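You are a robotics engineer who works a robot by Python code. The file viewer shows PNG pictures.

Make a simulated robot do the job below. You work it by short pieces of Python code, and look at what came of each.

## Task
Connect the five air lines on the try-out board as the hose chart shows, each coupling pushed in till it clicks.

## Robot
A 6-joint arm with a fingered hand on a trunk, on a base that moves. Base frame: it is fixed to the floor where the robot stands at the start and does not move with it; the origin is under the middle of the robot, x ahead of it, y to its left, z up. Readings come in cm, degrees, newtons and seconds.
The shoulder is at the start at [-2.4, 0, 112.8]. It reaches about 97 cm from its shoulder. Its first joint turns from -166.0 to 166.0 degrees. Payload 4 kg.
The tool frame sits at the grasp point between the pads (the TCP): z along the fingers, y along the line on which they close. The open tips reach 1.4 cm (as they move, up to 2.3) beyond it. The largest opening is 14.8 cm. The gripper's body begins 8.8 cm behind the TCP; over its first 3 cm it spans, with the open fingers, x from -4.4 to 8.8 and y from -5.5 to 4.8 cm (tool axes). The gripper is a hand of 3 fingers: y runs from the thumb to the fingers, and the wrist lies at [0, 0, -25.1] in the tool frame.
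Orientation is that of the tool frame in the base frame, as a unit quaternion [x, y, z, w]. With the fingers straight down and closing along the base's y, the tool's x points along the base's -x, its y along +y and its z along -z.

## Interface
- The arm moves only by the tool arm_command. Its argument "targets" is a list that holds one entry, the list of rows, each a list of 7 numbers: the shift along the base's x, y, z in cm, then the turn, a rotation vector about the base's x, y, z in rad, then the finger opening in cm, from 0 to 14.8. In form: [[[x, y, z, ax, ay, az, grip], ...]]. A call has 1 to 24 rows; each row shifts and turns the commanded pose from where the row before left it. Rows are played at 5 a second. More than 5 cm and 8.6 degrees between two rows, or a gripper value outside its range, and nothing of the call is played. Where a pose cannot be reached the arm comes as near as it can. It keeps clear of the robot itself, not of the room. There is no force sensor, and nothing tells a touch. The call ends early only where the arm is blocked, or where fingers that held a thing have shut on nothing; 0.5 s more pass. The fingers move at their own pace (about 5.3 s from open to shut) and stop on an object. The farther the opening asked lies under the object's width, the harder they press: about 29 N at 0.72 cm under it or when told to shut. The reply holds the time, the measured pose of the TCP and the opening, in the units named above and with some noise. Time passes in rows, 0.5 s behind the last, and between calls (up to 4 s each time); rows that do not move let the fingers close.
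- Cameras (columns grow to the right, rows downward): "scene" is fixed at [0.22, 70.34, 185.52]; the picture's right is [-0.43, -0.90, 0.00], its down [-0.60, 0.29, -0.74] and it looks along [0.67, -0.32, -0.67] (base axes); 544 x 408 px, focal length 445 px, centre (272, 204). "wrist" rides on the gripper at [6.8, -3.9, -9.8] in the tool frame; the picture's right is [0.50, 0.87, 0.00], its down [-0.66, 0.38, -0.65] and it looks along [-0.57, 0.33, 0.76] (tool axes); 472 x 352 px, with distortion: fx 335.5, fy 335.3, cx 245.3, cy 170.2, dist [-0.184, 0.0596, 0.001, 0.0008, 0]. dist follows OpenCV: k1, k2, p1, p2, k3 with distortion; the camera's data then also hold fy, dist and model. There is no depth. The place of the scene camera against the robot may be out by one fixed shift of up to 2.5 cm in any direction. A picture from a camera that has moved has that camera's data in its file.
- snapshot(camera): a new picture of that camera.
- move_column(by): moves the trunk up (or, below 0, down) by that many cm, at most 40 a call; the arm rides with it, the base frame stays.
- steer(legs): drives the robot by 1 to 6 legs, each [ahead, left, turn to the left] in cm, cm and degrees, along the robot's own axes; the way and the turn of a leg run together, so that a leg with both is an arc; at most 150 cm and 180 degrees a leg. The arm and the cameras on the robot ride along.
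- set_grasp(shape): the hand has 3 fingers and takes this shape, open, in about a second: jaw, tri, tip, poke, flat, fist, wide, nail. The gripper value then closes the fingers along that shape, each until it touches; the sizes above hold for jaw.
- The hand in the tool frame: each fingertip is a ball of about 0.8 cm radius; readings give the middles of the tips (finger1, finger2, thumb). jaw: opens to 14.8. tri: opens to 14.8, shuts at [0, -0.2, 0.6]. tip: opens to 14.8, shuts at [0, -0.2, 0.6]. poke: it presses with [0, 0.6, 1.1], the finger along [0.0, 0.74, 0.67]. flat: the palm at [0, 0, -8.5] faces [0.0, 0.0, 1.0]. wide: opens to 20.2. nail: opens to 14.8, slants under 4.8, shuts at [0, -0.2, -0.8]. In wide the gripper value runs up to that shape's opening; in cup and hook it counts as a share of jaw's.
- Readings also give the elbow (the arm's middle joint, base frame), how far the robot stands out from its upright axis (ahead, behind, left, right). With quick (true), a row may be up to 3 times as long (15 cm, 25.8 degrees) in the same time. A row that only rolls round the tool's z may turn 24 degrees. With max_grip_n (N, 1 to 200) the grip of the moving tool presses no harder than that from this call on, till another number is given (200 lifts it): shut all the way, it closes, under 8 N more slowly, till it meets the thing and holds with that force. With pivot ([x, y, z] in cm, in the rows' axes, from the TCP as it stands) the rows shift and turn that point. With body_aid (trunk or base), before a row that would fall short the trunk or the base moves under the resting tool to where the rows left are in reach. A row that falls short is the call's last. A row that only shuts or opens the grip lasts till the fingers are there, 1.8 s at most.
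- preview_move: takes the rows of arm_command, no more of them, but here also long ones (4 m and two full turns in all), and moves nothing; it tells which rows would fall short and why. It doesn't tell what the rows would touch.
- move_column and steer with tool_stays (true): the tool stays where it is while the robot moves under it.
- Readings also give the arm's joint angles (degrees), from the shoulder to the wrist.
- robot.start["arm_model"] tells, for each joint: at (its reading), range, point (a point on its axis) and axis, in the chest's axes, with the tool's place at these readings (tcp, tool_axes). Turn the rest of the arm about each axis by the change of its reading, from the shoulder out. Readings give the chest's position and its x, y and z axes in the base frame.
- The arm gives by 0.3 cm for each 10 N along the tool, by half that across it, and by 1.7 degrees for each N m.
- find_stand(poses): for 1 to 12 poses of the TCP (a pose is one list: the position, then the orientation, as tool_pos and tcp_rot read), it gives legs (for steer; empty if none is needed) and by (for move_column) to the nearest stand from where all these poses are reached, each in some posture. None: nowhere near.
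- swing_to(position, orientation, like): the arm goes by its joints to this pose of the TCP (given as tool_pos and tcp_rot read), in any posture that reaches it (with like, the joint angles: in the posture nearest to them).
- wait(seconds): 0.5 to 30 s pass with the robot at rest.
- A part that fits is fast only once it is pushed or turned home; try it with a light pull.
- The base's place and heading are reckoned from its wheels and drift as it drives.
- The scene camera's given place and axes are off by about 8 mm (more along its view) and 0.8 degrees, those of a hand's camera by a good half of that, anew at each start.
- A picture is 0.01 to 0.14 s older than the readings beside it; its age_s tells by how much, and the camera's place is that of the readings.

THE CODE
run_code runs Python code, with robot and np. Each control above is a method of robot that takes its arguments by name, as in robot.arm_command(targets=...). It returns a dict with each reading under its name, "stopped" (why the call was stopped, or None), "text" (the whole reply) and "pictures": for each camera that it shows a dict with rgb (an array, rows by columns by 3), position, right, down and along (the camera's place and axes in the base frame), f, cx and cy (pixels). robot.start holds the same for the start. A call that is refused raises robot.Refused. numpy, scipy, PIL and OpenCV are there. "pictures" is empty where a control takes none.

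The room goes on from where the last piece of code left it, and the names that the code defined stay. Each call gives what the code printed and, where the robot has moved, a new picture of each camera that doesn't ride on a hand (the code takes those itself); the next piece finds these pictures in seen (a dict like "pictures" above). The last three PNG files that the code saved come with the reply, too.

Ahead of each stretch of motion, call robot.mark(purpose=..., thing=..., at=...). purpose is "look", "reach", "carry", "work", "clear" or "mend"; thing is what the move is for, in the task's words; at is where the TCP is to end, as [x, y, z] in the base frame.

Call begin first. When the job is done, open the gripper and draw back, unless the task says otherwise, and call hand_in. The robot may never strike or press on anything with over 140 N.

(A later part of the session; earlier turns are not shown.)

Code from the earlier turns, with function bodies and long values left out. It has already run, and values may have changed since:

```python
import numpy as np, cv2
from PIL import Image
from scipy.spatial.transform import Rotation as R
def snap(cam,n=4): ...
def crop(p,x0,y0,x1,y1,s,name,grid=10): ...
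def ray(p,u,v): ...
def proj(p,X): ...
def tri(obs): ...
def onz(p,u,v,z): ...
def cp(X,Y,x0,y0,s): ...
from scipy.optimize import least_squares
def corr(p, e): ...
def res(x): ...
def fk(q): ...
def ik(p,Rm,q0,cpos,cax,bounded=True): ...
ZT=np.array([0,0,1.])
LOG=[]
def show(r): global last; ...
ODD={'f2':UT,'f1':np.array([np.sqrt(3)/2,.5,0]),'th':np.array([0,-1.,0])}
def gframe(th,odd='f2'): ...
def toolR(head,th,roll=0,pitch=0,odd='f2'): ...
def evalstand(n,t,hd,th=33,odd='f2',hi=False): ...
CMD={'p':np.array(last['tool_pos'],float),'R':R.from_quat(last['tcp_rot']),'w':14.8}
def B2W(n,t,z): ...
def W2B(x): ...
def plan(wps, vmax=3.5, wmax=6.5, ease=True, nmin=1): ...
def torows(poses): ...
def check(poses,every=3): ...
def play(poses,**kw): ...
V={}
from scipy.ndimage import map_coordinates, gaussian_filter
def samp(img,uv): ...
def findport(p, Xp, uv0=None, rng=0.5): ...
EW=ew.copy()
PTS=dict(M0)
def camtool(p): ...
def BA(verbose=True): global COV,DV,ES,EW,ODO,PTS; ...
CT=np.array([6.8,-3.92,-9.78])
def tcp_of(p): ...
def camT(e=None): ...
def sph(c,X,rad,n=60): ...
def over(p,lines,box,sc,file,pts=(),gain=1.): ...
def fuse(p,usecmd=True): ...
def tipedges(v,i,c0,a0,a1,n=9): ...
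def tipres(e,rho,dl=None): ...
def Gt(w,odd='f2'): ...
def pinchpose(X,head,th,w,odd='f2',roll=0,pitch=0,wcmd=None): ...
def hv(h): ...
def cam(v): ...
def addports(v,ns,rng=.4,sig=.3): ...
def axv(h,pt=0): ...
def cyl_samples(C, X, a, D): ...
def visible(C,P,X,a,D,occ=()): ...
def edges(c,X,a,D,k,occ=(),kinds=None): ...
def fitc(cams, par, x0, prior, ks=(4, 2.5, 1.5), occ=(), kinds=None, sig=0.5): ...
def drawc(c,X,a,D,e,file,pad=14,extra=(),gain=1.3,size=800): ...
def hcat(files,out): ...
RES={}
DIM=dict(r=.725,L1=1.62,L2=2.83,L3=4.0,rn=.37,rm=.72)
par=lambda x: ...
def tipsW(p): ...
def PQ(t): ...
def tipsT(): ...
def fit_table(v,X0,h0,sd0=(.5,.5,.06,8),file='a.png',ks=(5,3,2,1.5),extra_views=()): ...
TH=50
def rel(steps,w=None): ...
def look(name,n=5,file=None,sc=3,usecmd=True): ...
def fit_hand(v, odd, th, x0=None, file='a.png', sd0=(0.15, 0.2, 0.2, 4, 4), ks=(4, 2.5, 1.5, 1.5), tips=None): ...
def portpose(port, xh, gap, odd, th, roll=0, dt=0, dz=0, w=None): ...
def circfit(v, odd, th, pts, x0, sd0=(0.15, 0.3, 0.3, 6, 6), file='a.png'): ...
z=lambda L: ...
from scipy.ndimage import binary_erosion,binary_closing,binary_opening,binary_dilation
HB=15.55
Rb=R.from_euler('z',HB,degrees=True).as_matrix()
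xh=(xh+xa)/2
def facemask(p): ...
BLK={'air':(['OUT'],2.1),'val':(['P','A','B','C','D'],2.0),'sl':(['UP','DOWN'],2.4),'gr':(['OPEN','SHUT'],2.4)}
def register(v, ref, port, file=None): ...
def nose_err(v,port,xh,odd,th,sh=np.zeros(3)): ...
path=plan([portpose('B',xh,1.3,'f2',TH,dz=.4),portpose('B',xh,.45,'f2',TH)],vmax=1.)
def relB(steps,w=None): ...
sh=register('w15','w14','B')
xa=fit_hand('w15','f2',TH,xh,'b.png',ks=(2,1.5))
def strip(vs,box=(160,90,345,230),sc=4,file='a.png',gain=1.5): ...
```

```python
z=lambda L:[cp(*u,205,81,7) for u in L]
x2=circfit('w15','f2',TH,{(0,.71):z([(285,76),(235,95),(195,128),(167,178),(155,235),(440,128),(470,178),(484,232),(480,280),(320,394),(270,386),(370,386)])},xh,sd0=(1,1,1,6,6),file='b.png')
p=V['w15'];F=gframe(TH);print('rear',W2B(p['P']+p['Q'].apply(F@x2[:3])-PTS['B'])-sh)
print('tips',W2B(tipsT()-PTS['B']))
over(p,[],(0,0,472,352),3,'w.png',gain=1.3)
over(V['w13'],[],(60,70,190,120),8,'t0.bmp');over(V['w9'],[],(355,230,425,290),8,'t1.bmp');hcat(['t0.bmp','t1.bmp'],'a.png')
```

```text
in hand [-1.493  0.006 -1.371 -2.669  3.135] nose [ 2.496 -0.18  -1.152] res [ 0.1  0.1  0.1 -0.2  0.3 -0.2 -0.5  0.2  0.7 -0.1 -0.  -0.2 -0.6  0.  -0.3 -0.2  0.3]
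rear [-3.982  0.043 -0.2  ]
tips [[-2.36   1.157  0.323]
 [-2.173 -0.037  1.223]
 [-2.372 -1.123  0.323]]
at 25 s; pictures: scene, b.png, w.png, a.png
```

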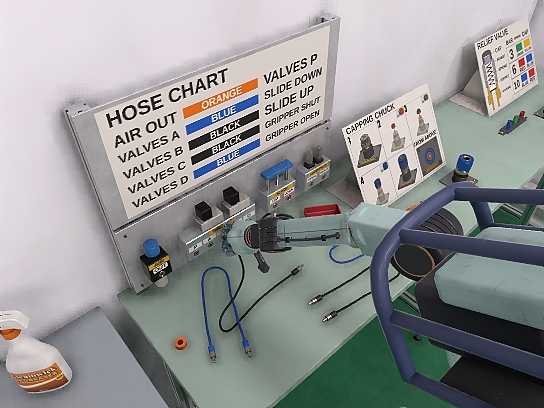

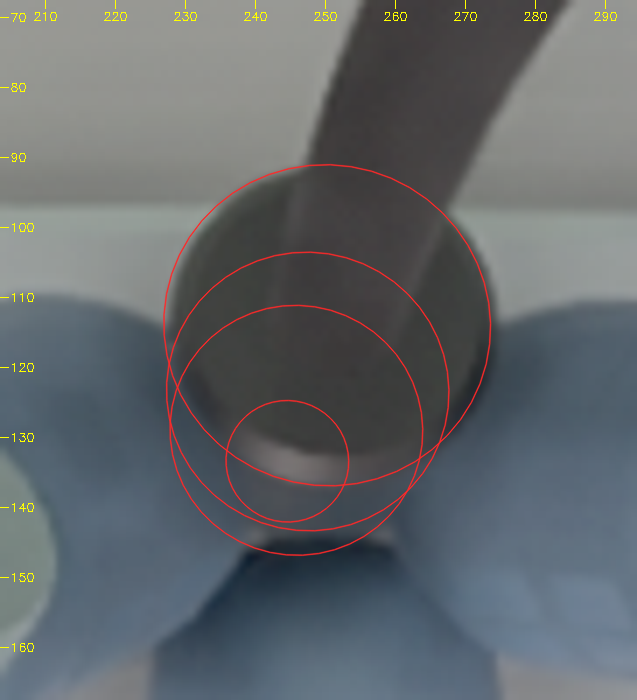

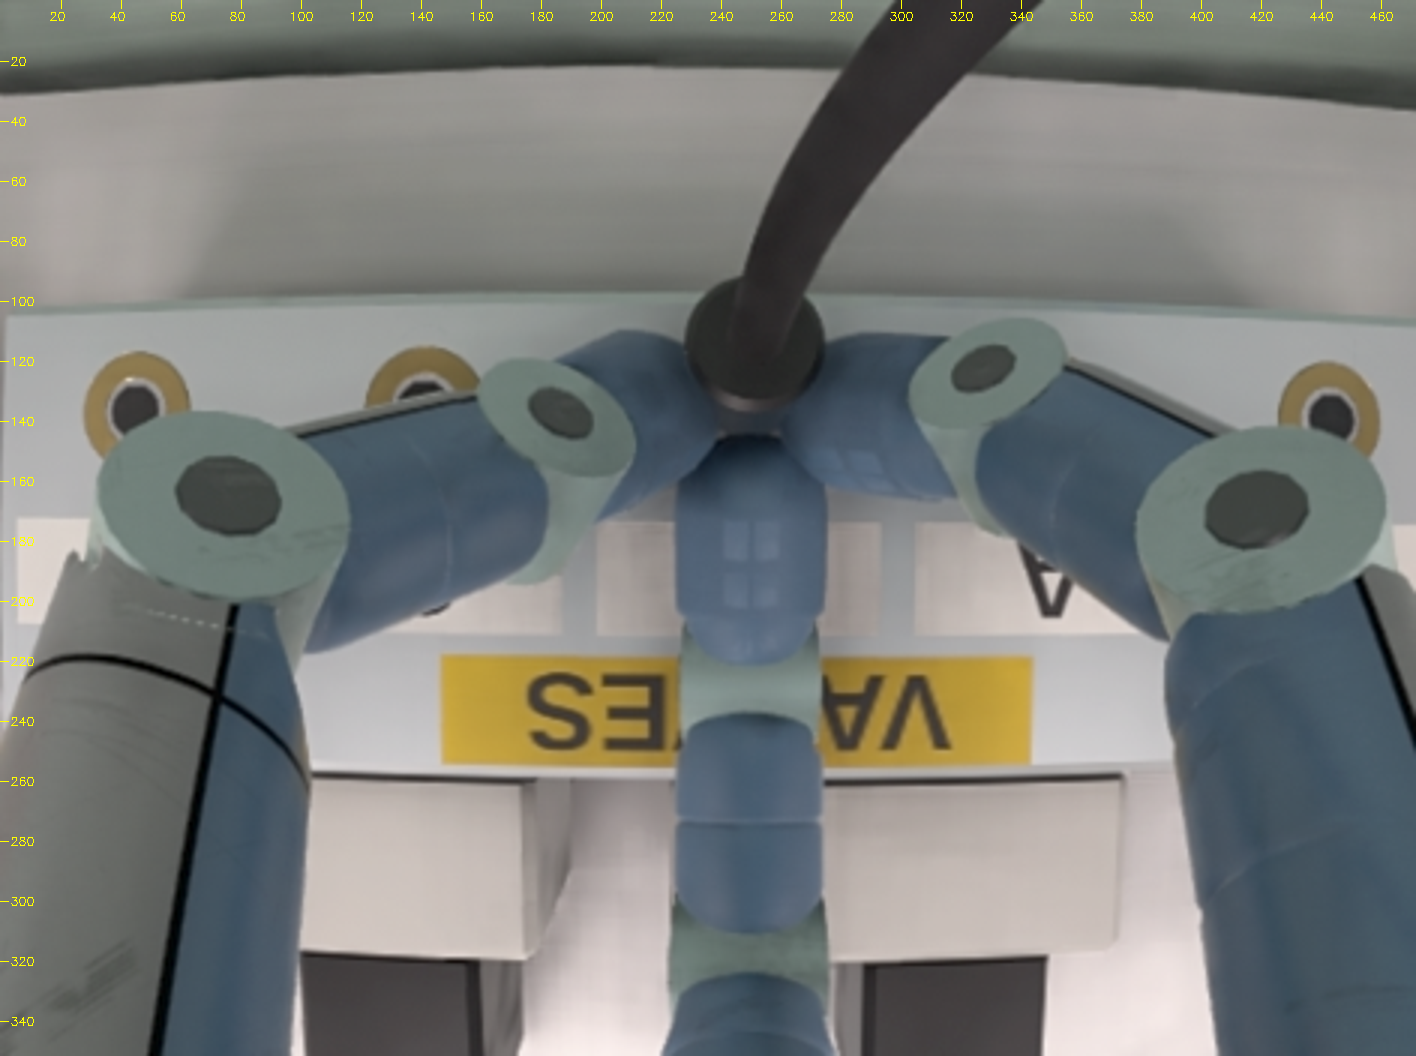

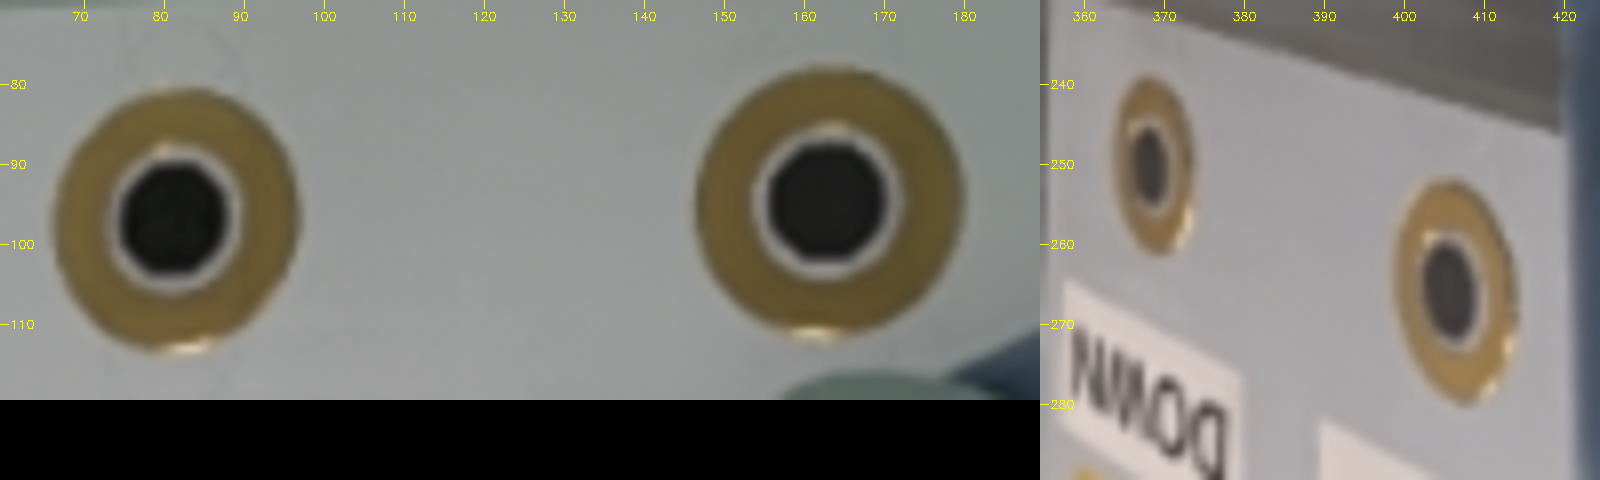

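```python
def ring(p,c0,r0,angs,k=2.5):
    pts=[]
    for a_ in np.radians(angs):
        d=np.array([np.cos(a_),-np.sin(a_)]);ss=np.arange(r0-k,r0+k,.05);uv=np.array(c0)+np.outer(ss,d)
        g=(samp(p['rgb'],uv+.8*d)-samp(p['rgb'],uv-.8*d)).sum(1);g=np.clip(g-.6*g.max(),0,None);pts.append((g@uv)/g.sum())
    return np.array(pts)
def circ_on_plane(c,pts,X,a):
    Y=np.array([o_+d_*((X-o_)@a)/(d_@a) for o_,d_ in (ray(c,*u) for u in pts)]);e1=np.cross([0,0,1],a);e1/=np.linalg.norm(e1);e2=np.cross(a,e1)
    y=(Y-X)@np.stack([e1,e2],1);o=least_squares(lambda x:np.linalg.norm(y-x[:2],axis=1)-x[2],[0,0,.7]);return o.x,np.abs(o.fun).max(),(X-c['position'])@a
X1=RES['k1F2'][:3]
for v,c0,r0,an in[('w5',(248,48.5),18.5,[0,10,20,30,40,140,150,160,170,180,190,-10]),('w6',(248.7,109),22.3,[-10,0,10,20,30,40,140,150,160,170,180,190])]:
    print(v,circ_on_plane(cam(v),ring(V[v],c0,r0,an),X1,hv(-64.5)))
c=corr(V['w15'],EW);pts=ring(V['w15'],(250.3,114),23.3,[5,15,25,35,100,110,120,130,140,150,160,170,180])
for dn in(-4,-3.7,-3.4):print(dn,circ_on_plane(c,pts,PTS['B']+Rb@(sh+[dn,0,0]),Rb[:,0]))
for v,c0 in[('w12',(250.3,126.5)),('w13',(249.5,125.8)),('w14',(249.5,125))]:
    c=camT();pp=ring(V[v],c0,21.8,[25,32,105,115,125,135,145,155,-30,-35,210,215],2);print(v,circ_on_plane(c,pp,gframe(TH)@[-.9,0,-1.08],gframe(TH)[:,0]))
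S=snap('scene',4);crop(S,195,205,285,290,10,'c.png')
over(V['w15'],[],(210,80,290,160),10,'b.png',pts,gain=2.2)
```

```text
w5 (array([0.006, 0.002, 0.746]), np.float64(0.009780295218408064), np.float64(12.107788756682952))
w6 (array([-0.012, -0.04 ,  0.744]), np.float64(0.004921929723040286), np.float64(10.832434721472463))
-4 (array([ 0.07 , -0.186,  0.71 ]), np.float64(0.004321545460468146), np.float64(10.090947598959612))
-3.7 (array([ 0.082, -0.237,  0.731]), np.float64(0.004450023077171572), np.float64(10.390947598959617))
-3.4 (array([ 0.094, -0.288,  0.752]), np.float64(0.004578500769062077), np.float64(10.690947598959609))
w12 (array([-0.041, -0.019,  0.707]), np.float64(0.04496495710287052), np.float64(10.736868884772171))
w13 (array([ 0.014, -0.001,  0.717]), np.float64(0.007911327804859813), np.float64(10.736868884772171))
w14 (array([-0.005,  0.001,  0.718]), np.float64(0.004976261861705633), np.float64(10.736868884772171))
at 25 s; pictures: c.png, b.png
```

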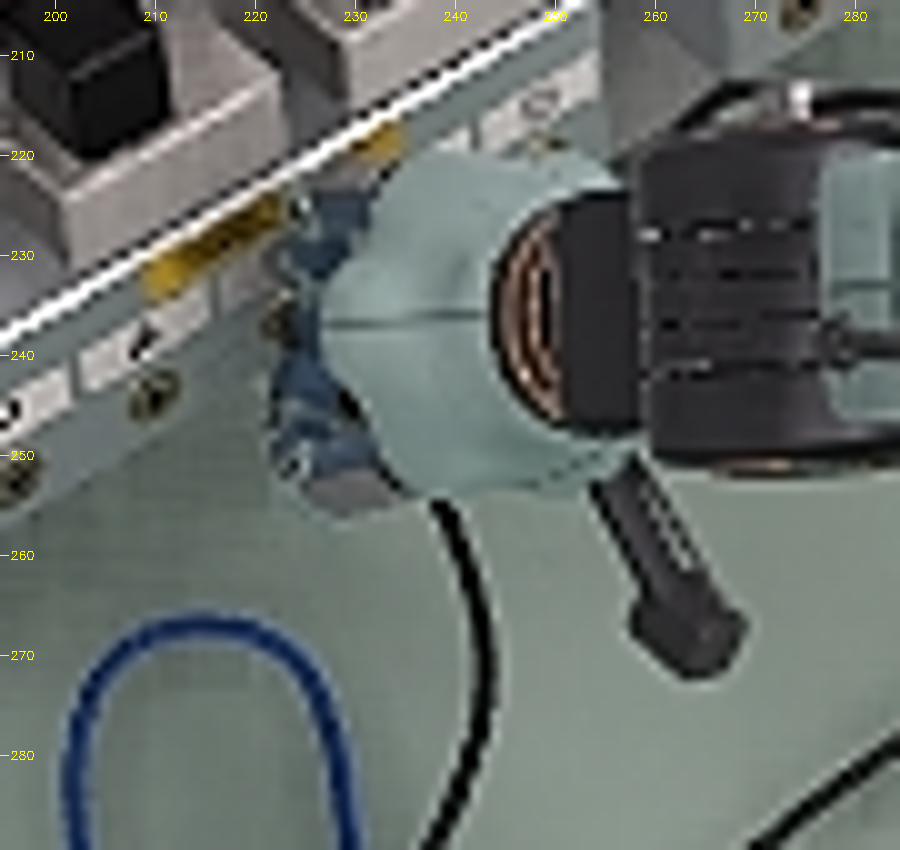

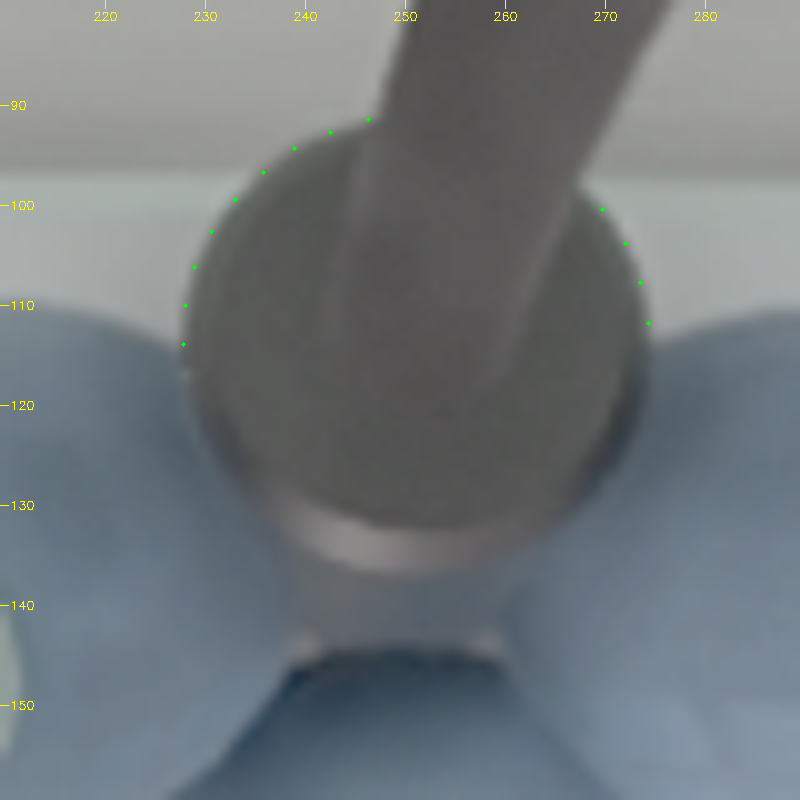

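```python
DIM.update(r=.745,rm=.735)
play([relB([[-.08,0,.12]],1.8)[0],relB([[-.28,0,.12]],2.1)[0],relB([[-.65,0,.12]],2.4)[0]]);p=look('w16',file='w.png')
sh=register('w16','w14','B');print('tips',W2B(tipsT()-PTS['B']))
```

```text
stopped None | t 26.4 pos [79.35, 47.4, 95.47] rot [0.104, 0.904, 0.164, 0.381] w 2.28 
 tips [[1.48, 0.93, 0.47], [-0.67, 0.49, 0.01], [0.0, -1.73, 0.49]] q [-13.5, 18.2, 0.0, 95.1, -59.4, 12.5, 4.5]
 err(board) [-0.18 -0.02  0.14] [-0.14 -0.26 -0.07]
face shift [-0.011 -0.01   0.007] corr 0.98 n 25476
tips [[-3.2    1.495  0.223]
 [-2.173 -0.037  1.823]
 [-3.234 -1.61   0.223]]
at 26 s; pictures: scene, w.png
```

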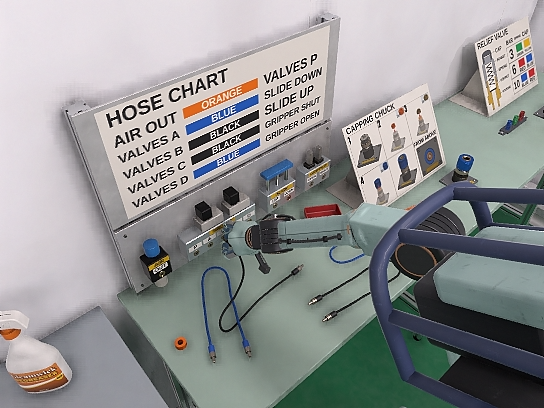

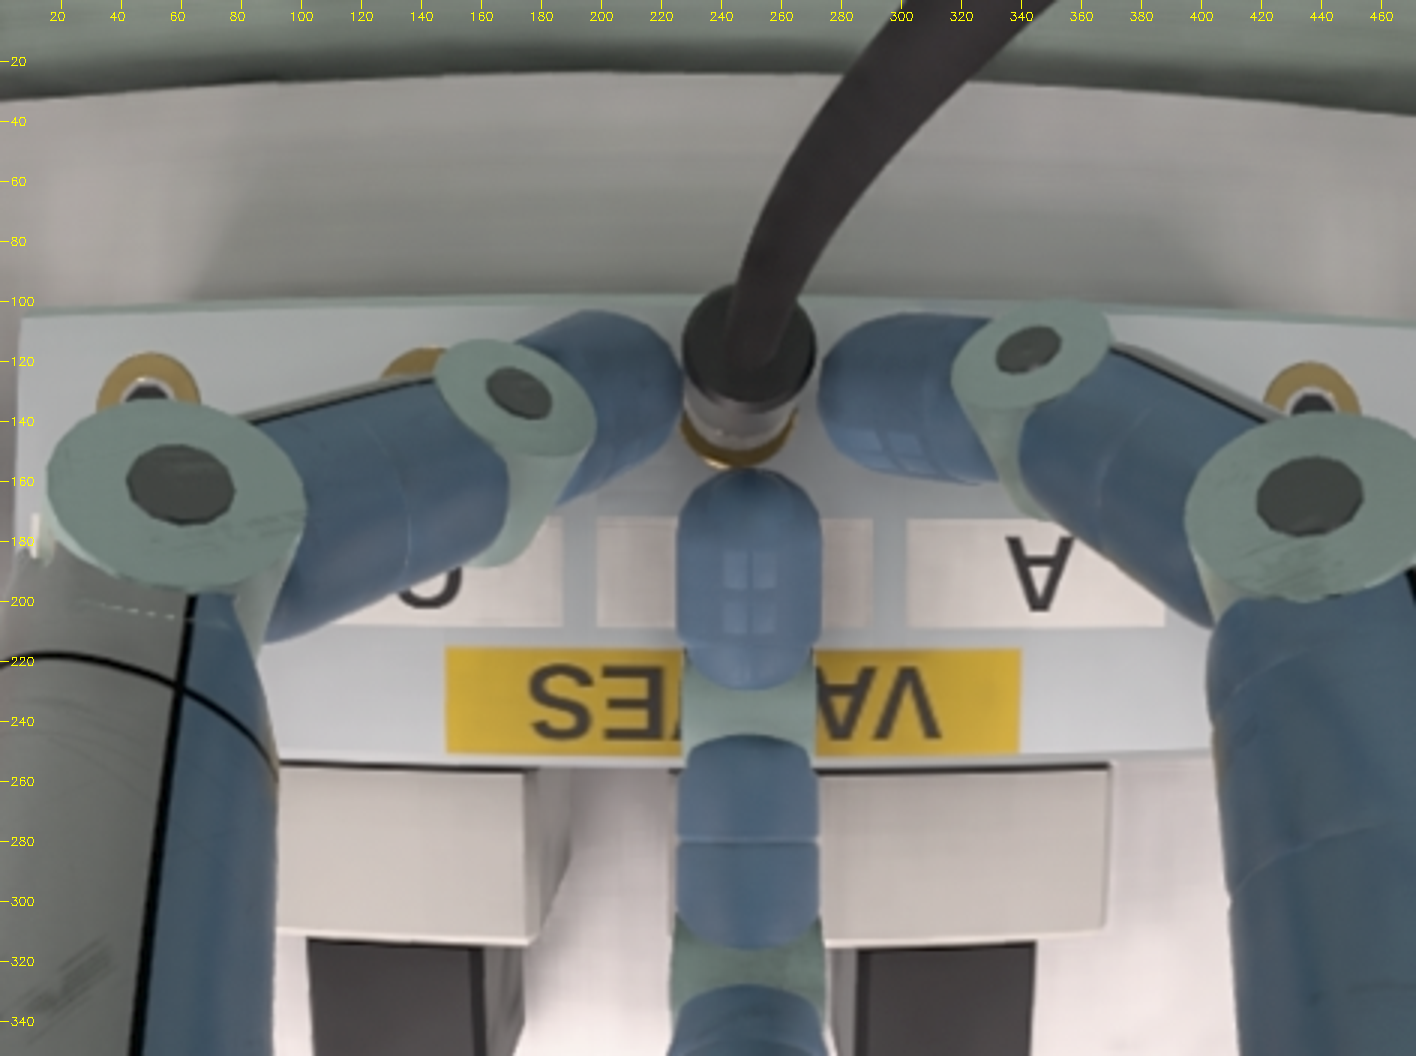

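```python
c=camT()
def capT(uv,f,off):
    u=ODD[f];v=np.cross(u,ZT);v*=np.sign(v@CT);o_,d_=ray(c,*cp(*uv,0,0,3));x=o_+d_*(off-o_@v)/(d_@v);return np.array([x@u,x[2]]).round(2)
for v,dd in {'w4':[(262,294),None,(1305,249),None],'w5':[(439,360),(88,469),(1107,314),(1394,481)],'w6':[(477,376),(133,476),(1062,333),(1340,490)],'w13':[(542,403),(208,491),(998,361),(1272,505)],'w16':[(519,392),(180,485),(1028,349),(1309,496)],'w8':[(581,432),(238,498),(936,438),(1198,554)]}.items():
    print(v,[None if u is None else capT(u,f,off) for u,f,off in zip(dd,['th','th','f1','f1'],[.9,1.,.9,1.])],V[v]['read']['fingertips'])
X,e=tri([(cam('w4'),*cp(1195,746,0,0,3)),(cam('w13'),*cp(580,745,0,0,3)),(cam('w3'),*cp(688,728,0,0,3))]);print(W2B(X-PTS['B']),e)
X,e=tri([(cam('w4'),*cp(1167,846,0,0,3)),(cam('w13'),*cp(535,915,0,0,3)),(cam('w3'),*cp(666,803,0,0,3))]);print(W2B(X-PTS['B']),e)
o_,d_=ray(cam('w13'),*cp(640,592,0,0,3));print(W2B(o_+d_*((PTS['B']-o_)@Rb[:,0])/(d_@Rb[:,0])-PTS['B']))
```

```text
w4 [array([ 5.32, -1.75]), None, array([ 6.01, -1.42]), None] [[4.14, 2.43, 0.51], [-4.23, 2.44, 0.55], [0.0, -4.88, 0.61]]
w5 [array([ 3.73, -1.58]), array([ 5.54, -4.37]), array([ 4.24, -1.13]), array([ 5.35, -4.31])] [[2.38, 1.38, 0.59], [-2.42, 1.36, 0.53], [-0.03, -2.82, 0.6]]
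w6 [array([ 3.37, -1.57]), array([ 5.27, -4.28]), array([ 3.8 , -1.12]), array([ 5.03, -4.21])] [[1.86, 1.07, 0.59], [-1.96, 1.08, 0.54], [0.05, -2.32, 0.58]]
w13 [array([ 2.73, -1.54]), array([ 4.81, -4.15]), array([ 3.16, -1.12]), array([ 4.59, -4.11])] [[1.33, 0.88, 0.47], [-0.78, 0.48, 0.29], [0.06, -1.52, 0.47]]
w16 [array([ 2.96, -1.53]), array([ 4.98, -4.2 ]), array([ 3.46, -1.13]), array([ 4.83, -4.16])] [[1.48, 0.93, 0.47], [-0.67, 0.49, 0.01], [0.0, -1.73, 0.49]]
w8 [array([ 2.32, -1.7 ]), array([ 4.61, -4.11]), array([ 2.42, -1.83]), array([ 4.  , -4.28])] [[0.49, 0.82, 0.41], [-0.56, 0.24, 0.25], [0.02, -1.29, 0.42]]
[ 0.927 -3.022  8.3  ] [0.15152743061317217, 0.10108403291051944, 0.07966740834510495]
[ 1.161 -4.019 11.722] [0.06746773073919722, 0.07680876568071905, 0.1431919387477674]
[ 0.    -1.907  5.296]
at 26 s; pictures: none, as the robot has not moved
```

```python
for v in['w14','w15','w16']:
    s_=register(v,'w13','B');print(v,'actual-cmd',W2B(V[v]['P']-V[v]['cmd']['p'])-s_,'raw cam',W2B(V[v]['raw'][0]-V[v]['cmd']['p']))
c=corr(V['w16'],EW);pts=ring(V['w16'],(249.2,115.5),22.3,[-5,5,15,25,35,100,110,120,130,140,150,160,170,180])
for dn in(-4,-3.7,-3.4):print(dn,circ_on_plane(c,pts,PTS['B']+Rb@(sh+[dn,0,0]),Rb[:,0]))
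strip(['w10','w14','w16'],box=(185,80,315,352),sc=4,gain=1.5)
S=snap('scene',4);crop(S,195,205,285,290,10,'c.png')
```

```text
face shift [0.027 0.04  0.043] corr 0.83 n 16487
w14 actual-cmd [-0.039 -0.106  0.01 ] raw cam [-0.01  -0.109  0.086]
face shift [ 0.148  0.044 -0.048] corr 0.81 n 17720
w15 actual-cmd [-0.301 -0.074  0.065] raw cam [-0.293 -0.015 -0.007]
face shift [0.021 0.032 0.05 ] corr 0.86 n 14605
w16 actual-cmd [-0.068 -0.029  0.001] raw cam [-0.006  0.03   0.067]
-4 (array([ 0.076, -0.162,  0.707]), np.float64(0.027919641368438497), np.float64(10.498737841924488))
-3.7 (array([ 0.086, -0.212,  0.728]), np.float64(0.028717445153582433), np.float64(10.798737841924492))
-3.4 (array([ 0.096, -0.262,  0.748]), np.float64(0.029515245090497633), np.float64(11.098737841924486))
at 26 s; pictures: a.png, c.png
```

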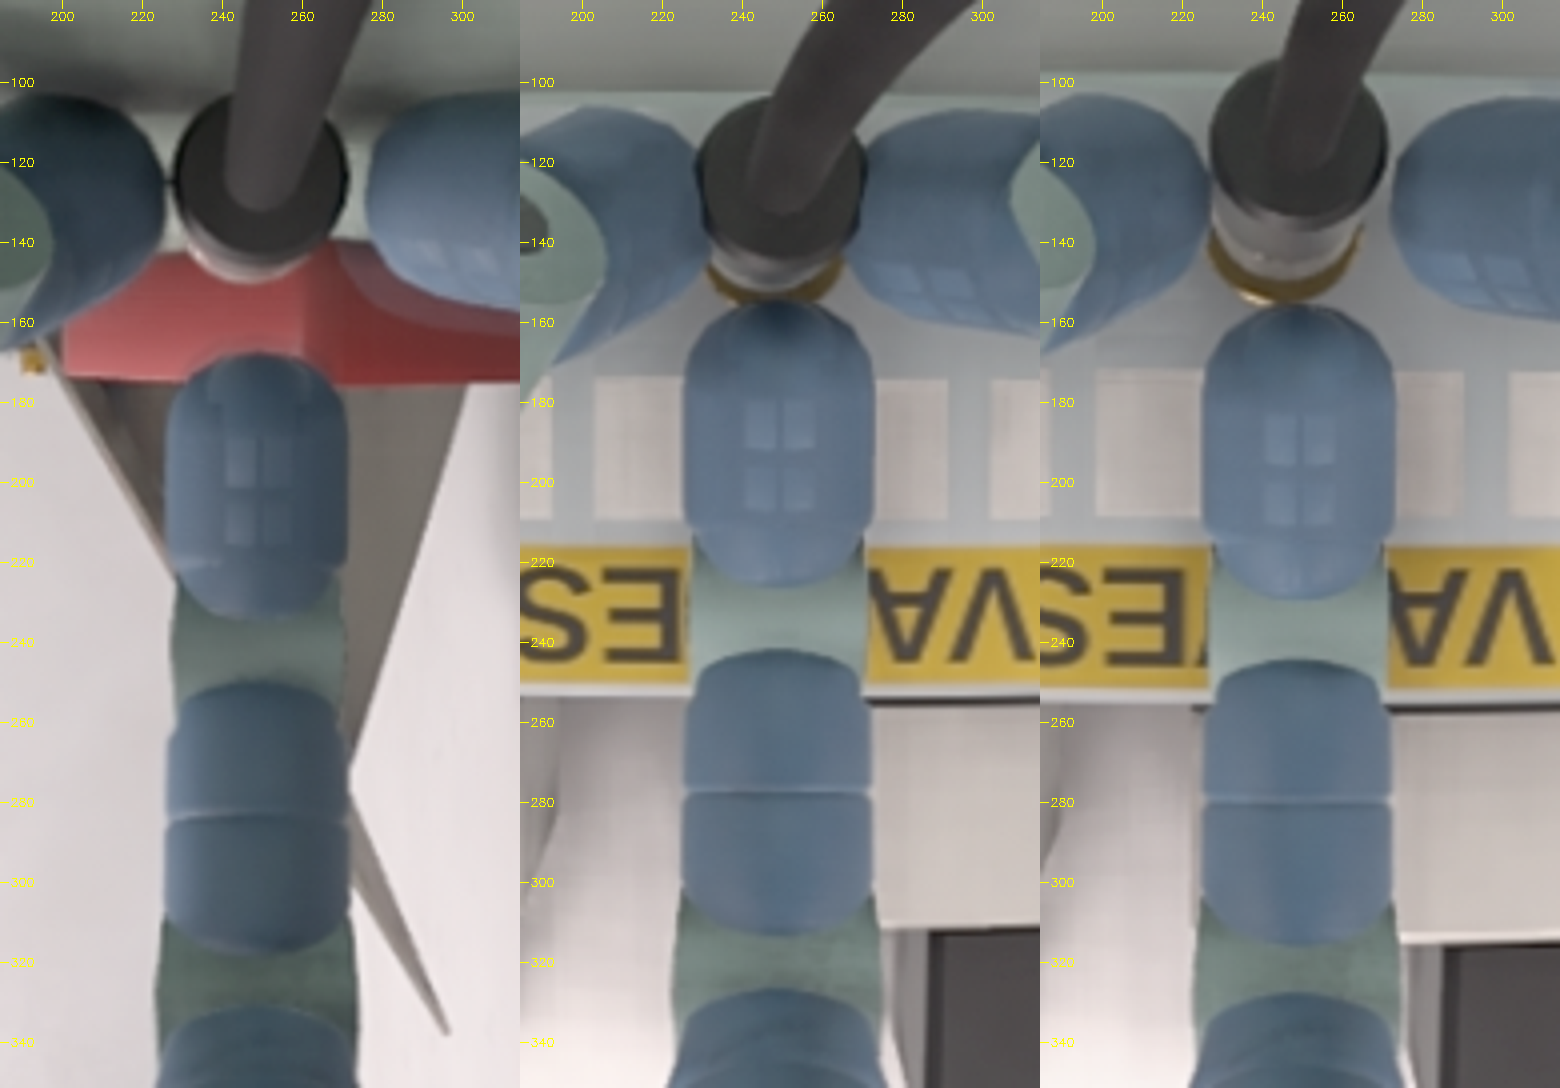

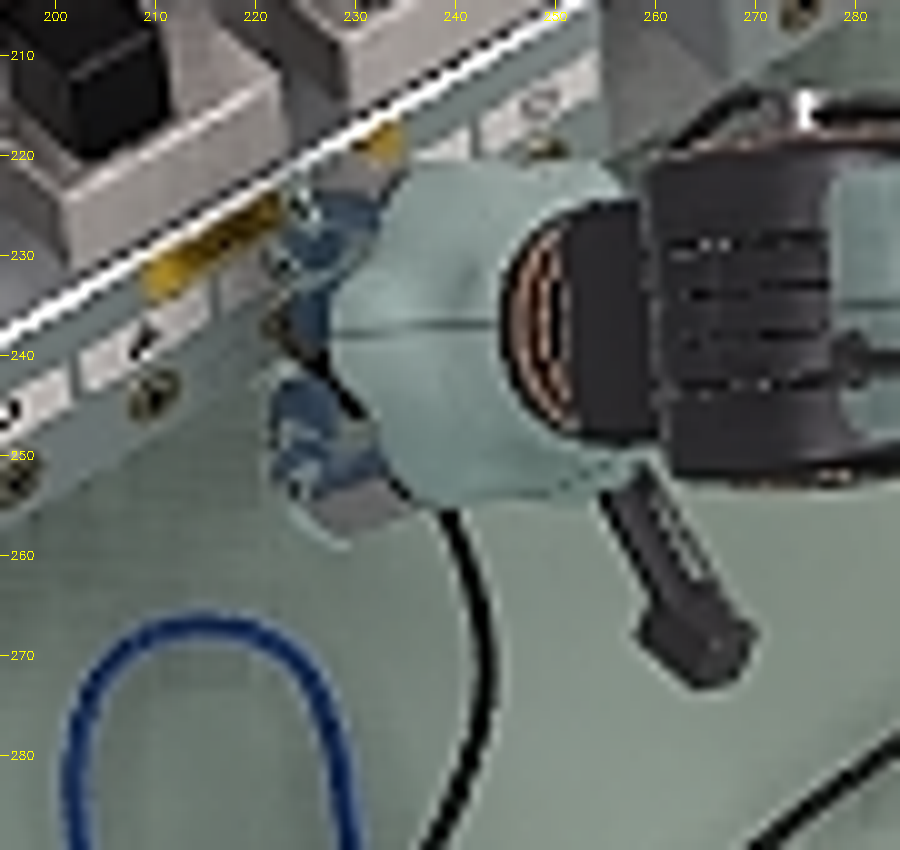

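```python
def GH(odd='f2'): return -.75*ODD[odd]+.5*ZT
def at_pinch(port,d,w,odd='f2'): return (PTS[port]+Rb@np.array(d,float)-CMD['R'].apply(GH(odd)),CMD['R'],w)
print(W2B(at_pinch('B',[-2.95,.1,-.37],2.4)[0]-CMD['p']))
play([at_pinch('B',[-2.95,.1,-.37],2.4),at_pinch('B',[-2.94,.1,-.37],2.0),at_pinch('B',[-2.93,.1,-.37],1.2),at_pinch('B',[-2.9,.08,-.33],1.2),at_pinch('B',[-2.85,.05,-.17],1.2)],max_grip_n=16)
def rearpos(v,port,sh,c0,r0,an=(-5,5,15,25,35,100,110,120,130,140,150,160)):
    c=corr(V[v],EW);pts=ring(V[v],c0,r0,an)
    y,e,L=circ_on_plane(c,pts,PTS[port]+Rb@(sh+[-3.2,0,0]),Rb[:,0]);dn=-3.2+L*(DIM['r']/y[2]-1)
    y,e,L=circ_on_plane(c,pts,PTS[port]+Rb@(sh+[dn,0,0]),Rb[:,0]);print('rear',round(dn,2),y[:2],'maxres',round(e,3));return pts
p=look('w17');sh=register('w17','w14','B');print('actual-cmd',W2B(p['P']-CMD['p'])-sh,'\ntips',W2B(tipsT()-PTS['B']))
strip(['w16','w17'])
```

```text
[ 0.006 -0.008 -0.634]
stopped None | t 28.6 pos [79.69, 47.28, 95.03] rot [0.104, 0.903, 0.166, 0.382] w 1.91 
 tips [[1.08, 0.81, 0.44], [-0.95, 0.62, 0.34], [0.01, -1.49, 0.4]] q [-13.4, 18.5, 0.0, 95.3, -61.7, 12.0, 6.7]
 err(board) [ 0.01 -0.16  0.13] [ 0.03 -0.48 -0.01]
face shift [ 0.053 -0.065 -0.115] corr 0.92 n 25626
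actual-cmd [-0.082  0.008  0.196] 
tips [[-2.991  1.125  0.123]
 [-1.857 -0.021  1.423]
 [-3.057 -1.348 -0.077]]
at 29 s; pictures: scene, a.png
```

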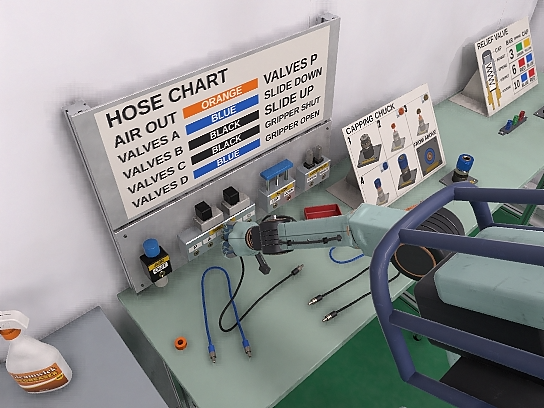

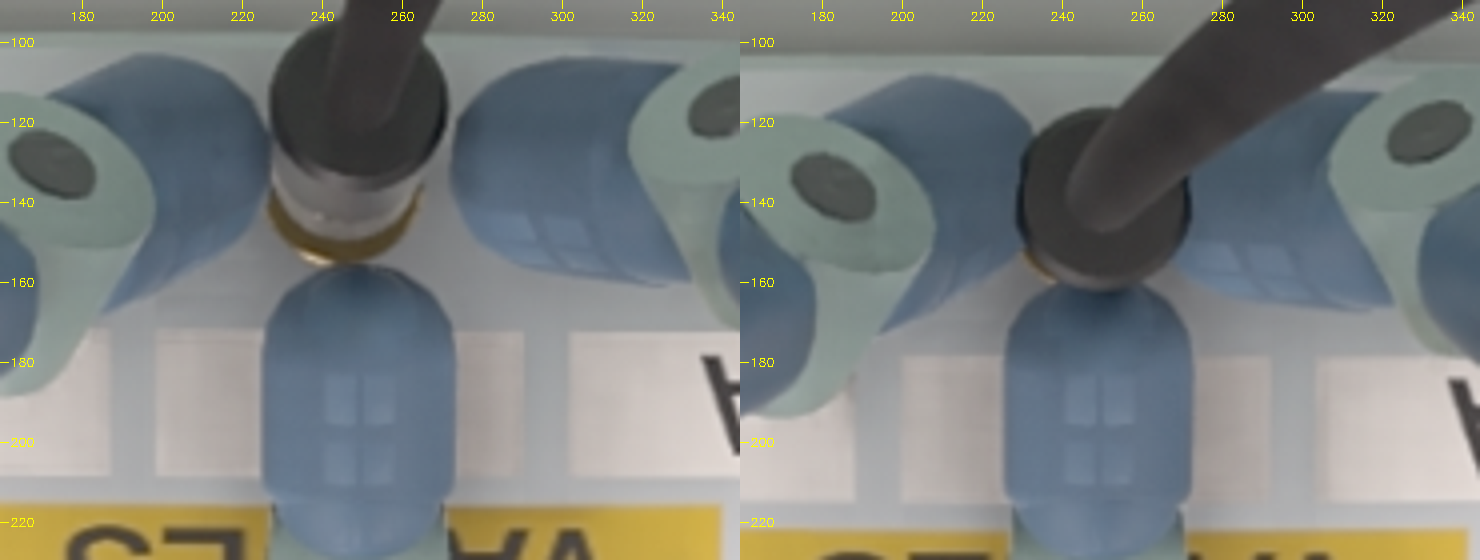

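```python
rearpos('w17','B',sh,(250.5,138.5),22,an=(-30,-15,0,15,90,100,110,120,130,140,150,160,180,200,210))
play(relB([[.25,0,-.1],[.25,0,-.04],[.2,0,0],[.2,0,0]]))
p=look('w18');sh=register('w18','w14','B');print('actual-cmd',W2B(p['P']-CMD['p'])-sh,'\ntips',W2B(tipsT()-PTS['B']))
strip(['w17','w18'])
```

```text
rear -3.44 [0.073 0.251] maxres 0.028
stopped None | t 29.6 pos [79.91, 47.46, 95.15] rot [0.103, 0.904, 0.167, 0.381] w 2.06 
 tips [[1.3, 0.58, 0.38], [-0.92, 0.48, 0.17], [0.01, -1.49, 0.4]] q [-13.2, 19.3, 0.0, 94.0, -58.8, 12.3, 3.8]
 err(board) [-0.63 -0.05  0.39] [ 0.11 -0.38  0.17]
face shift [ 0.266 -0.004 -0.186] corr 0.92 n 24426
actual-cmd [-0.562 -0.021  0.37 ] 
tips [[-2.263  1.13  -0.277]
 [-1.226  0.011  1.223]
 [-2.136 -1.396 -0.177]]
at 30 s; pictures: scene, a.png
```

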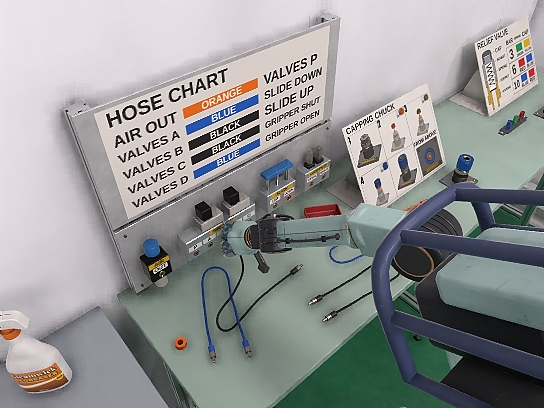

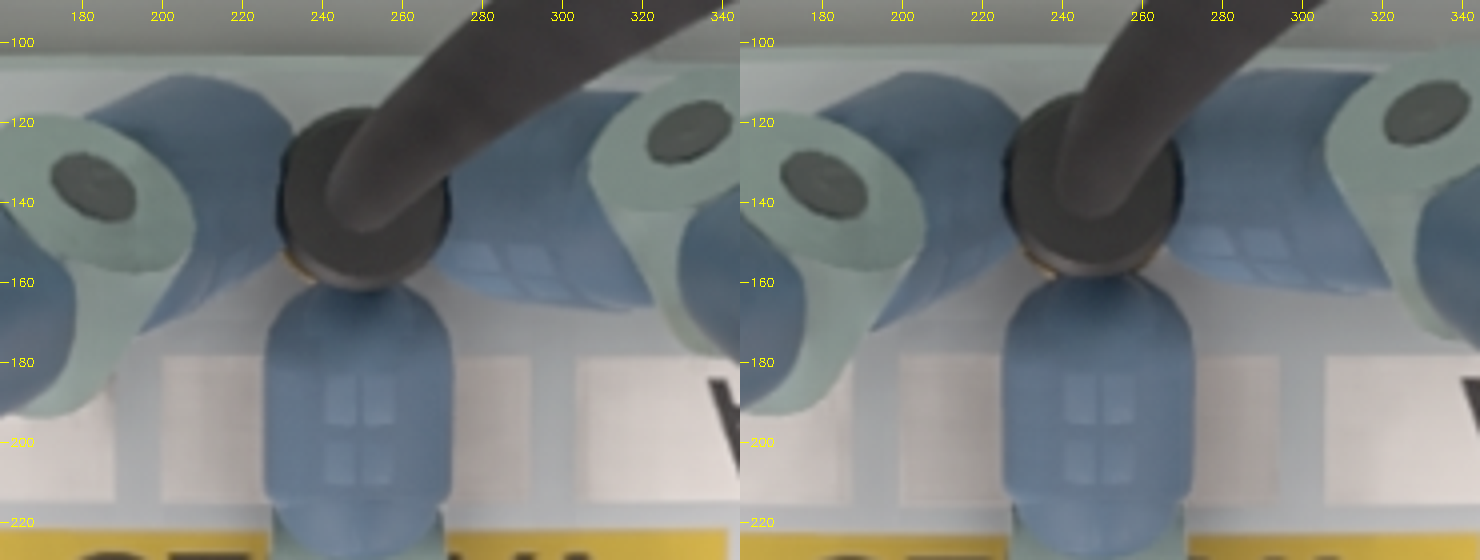

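```python
def tipsT():
    import ast
    t=robot.preview_move(targets=[[[0,0,0,0,0,0,CMD['w']]]])['text'];return CMD['R'].inv().apply(np.array(ast.literal_eval(t.split('(base frame): ')[1].split('\n')[0]))-CMD['p'])
pts=rearpos('w18','B',sh,(248.3,135),22.6,an=(-30,-15,0,15,30,100,110,120,130,140,150,160,180,200,210,225,315))
over(V['w18'],[],(210,100,290,180),9,'t0.bmp',pts,gain=2.2)
s17=register('w17','w14','B');pts=rearpos('w17','B',s17,(250.5,138.5),22,an=(-30,-15,0,15,90,100,110,120,130,140,150,160,180,200,210,225,315))
over(V['w17'],[],(210,100,290,180),9,'t1.bmp',pts,gain=2.2);hcat(['t1.bmp','t0.bmp'],'a.png')
```

```text
rear -3.33 [-0.059  0.208] maxres 0.025
face shift [ 0.053 -0.065 -0.115] corr 0.92 n 25626
rear -3.49 [0.067 0.265] maxres 0.035
at 30 s; pictures: a.png
```

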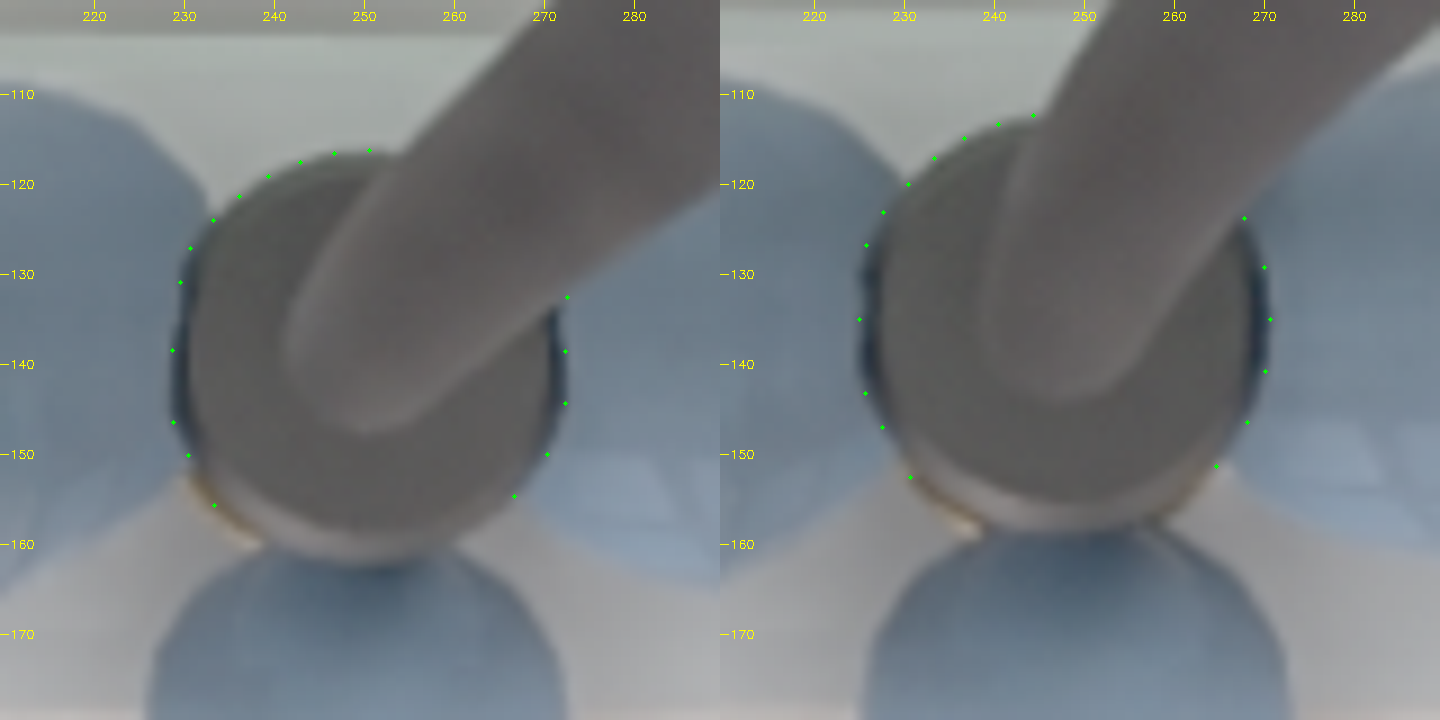

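```python
play(relB([[.05,.04,-.15],[.1,0,-.12],[.1,0,0]]))
def state(v,port,ref):
    p=look(v);sh=register(v,ref,port);print('actual-cmd',W2B(p['P']-CMD['p'])-sh,'\ntips',(W2B(p['P']+p['Q'].apply(tipsT())-PTS[port])-sh).round(2).tolist());return sh
sh=state('w19','B','w14');strip(['w18','w19'])
```

```text
stopped None | t 30.6 pos [80.34, 47.5, 95.05] rot [0.103, 0.902, 0.167, 0.384] w 2.03 
 tips [[1.3, 0.58, 0.38], [-0.92, 0.48, 0.17], [0.01, -1.49, 0.4]] q [-13.2, 19.8, 0.0, 93.4, -59.2, 12.1, 4.2]
 err(board) [-0.46 -0.17  0.56] [ 0.   -0.76  0.09]
face shift [ 0.208 -0.018 -0.273] corr 0.93 n 22960
actual-cmd [-0.448 -0.035  0.589] 
tips [[-2.48, 1.14, 0.11], [-1.39, -0.1, 1.62], [-2.35, -1.39, 0.11]]
at 31 s; pictures: scene, a.png
```

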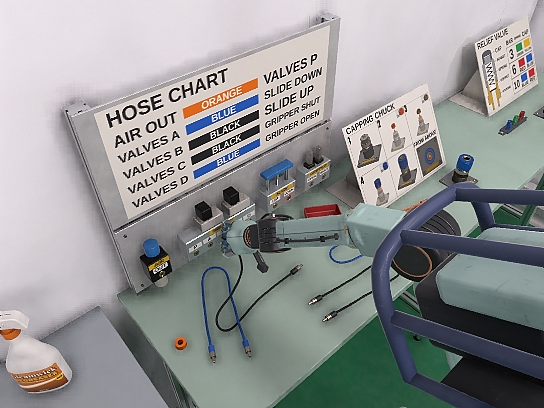

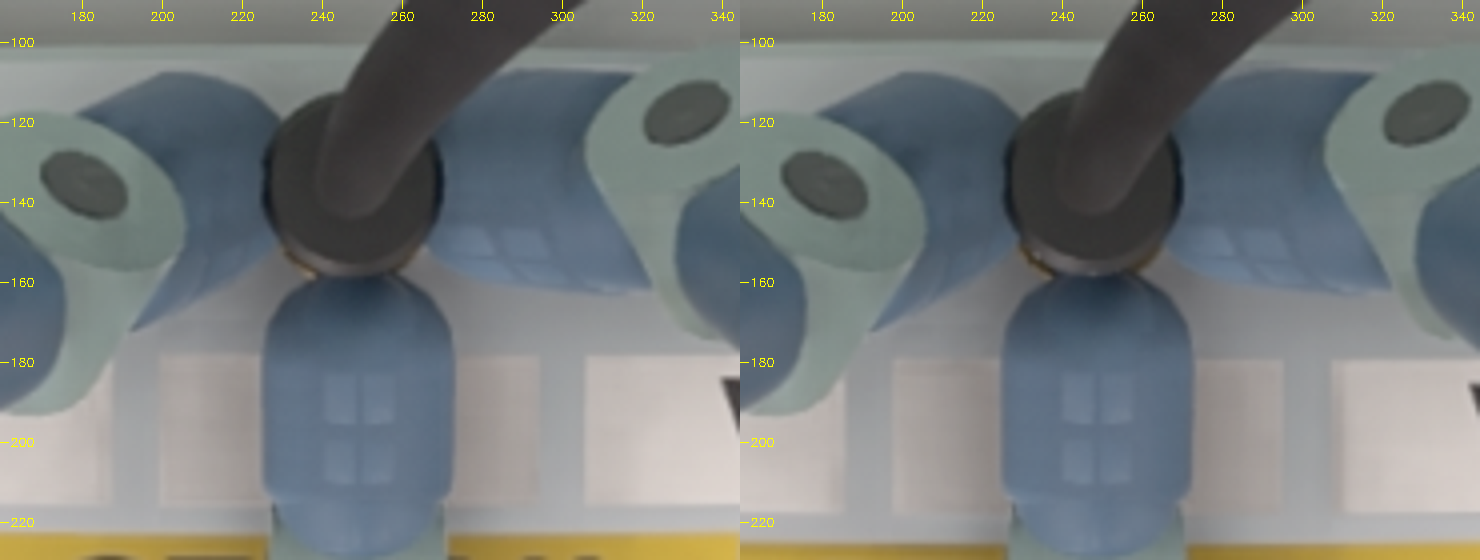

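```python
pts=rearpos('w19','B',sh,(248.3,134.5),22.6,an=(-30,-15,0,15,30,100,110,120,130,140,150,160,180,200,210,225,315))
for l in LOG[-8:]: print(l['clock'],l['chest position'],l['joint angles'],W2B(l['tool_pos']),l['robot x, y, heading'])
print(W2B(CMD['p']))
over(V['w19'],[],(0,0,472,352),3,'w.png',gain=1.3)
```

```text
rear -2.96 [-0.03   0.138] maxres 0.037
18.6 [12.23, 16.45, 98.51] [-19.4, 40.7, 0.0, 67.1, -51.6, 83.9, 62.8] [80.789 13.735 88.41 ] [18.75, 18.1, 15.5]
22.4 [12.23, 16.44, 98.51] [-14.3, 12.8, 0.0, 101.7, -76.4, 12.1, 22.0] [86.627 24.12  97.56 ] [18.75, 18.1, 15.5]
24.1 [12.24, 16.45, 98.51] [-13.5, 17.4, 0.0, 96.6, -62.1, 12.1, 7.3] [88.644 24.171 95.36 ] [18.75, 18.1, 15.5]
25.3 [12.17, 16.43, 98.5] [-13.4, 18.9, 0.0, 94.0, -57.2, 12.6, 2.2] [89.667 24.302 95.29 ] [18.75, 18.1, 15.5]
26.4 [12.24, 16.45, 98.51] [-13.5, 18.2, 0.0, 95.1, -59.4, 12.5, 4.5] [89.152 24.393 95.47 ] [18.75, 18.1, 15.5]
28.6 [12.2, 16.44, 98.5] [-13.4, 18.5, 0.0, 95.3, -61.7, 12.0, 6.7] [89.448 24.186 95.03 ] [18.75, 18.1, 15.5]
29.6 [12.05, 16.42, 98.48] [-13.2, 19.3, 0.0, 94.0, -58.8, 12.3, 3.8] [89.708 24.301 95.15 ] [18.74, 18.09, 15.5]
30.6 [12.06, 16.43, 98.48] [-13.2, 19.8, 0.0, 93.4, -59.2, 12.1, 4.2] [90.133 24.224 95.05 ] [18.75, 18.1, 15.5]
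[90.59 24.39 94.49]
at 31 s; pictures: w.png
```

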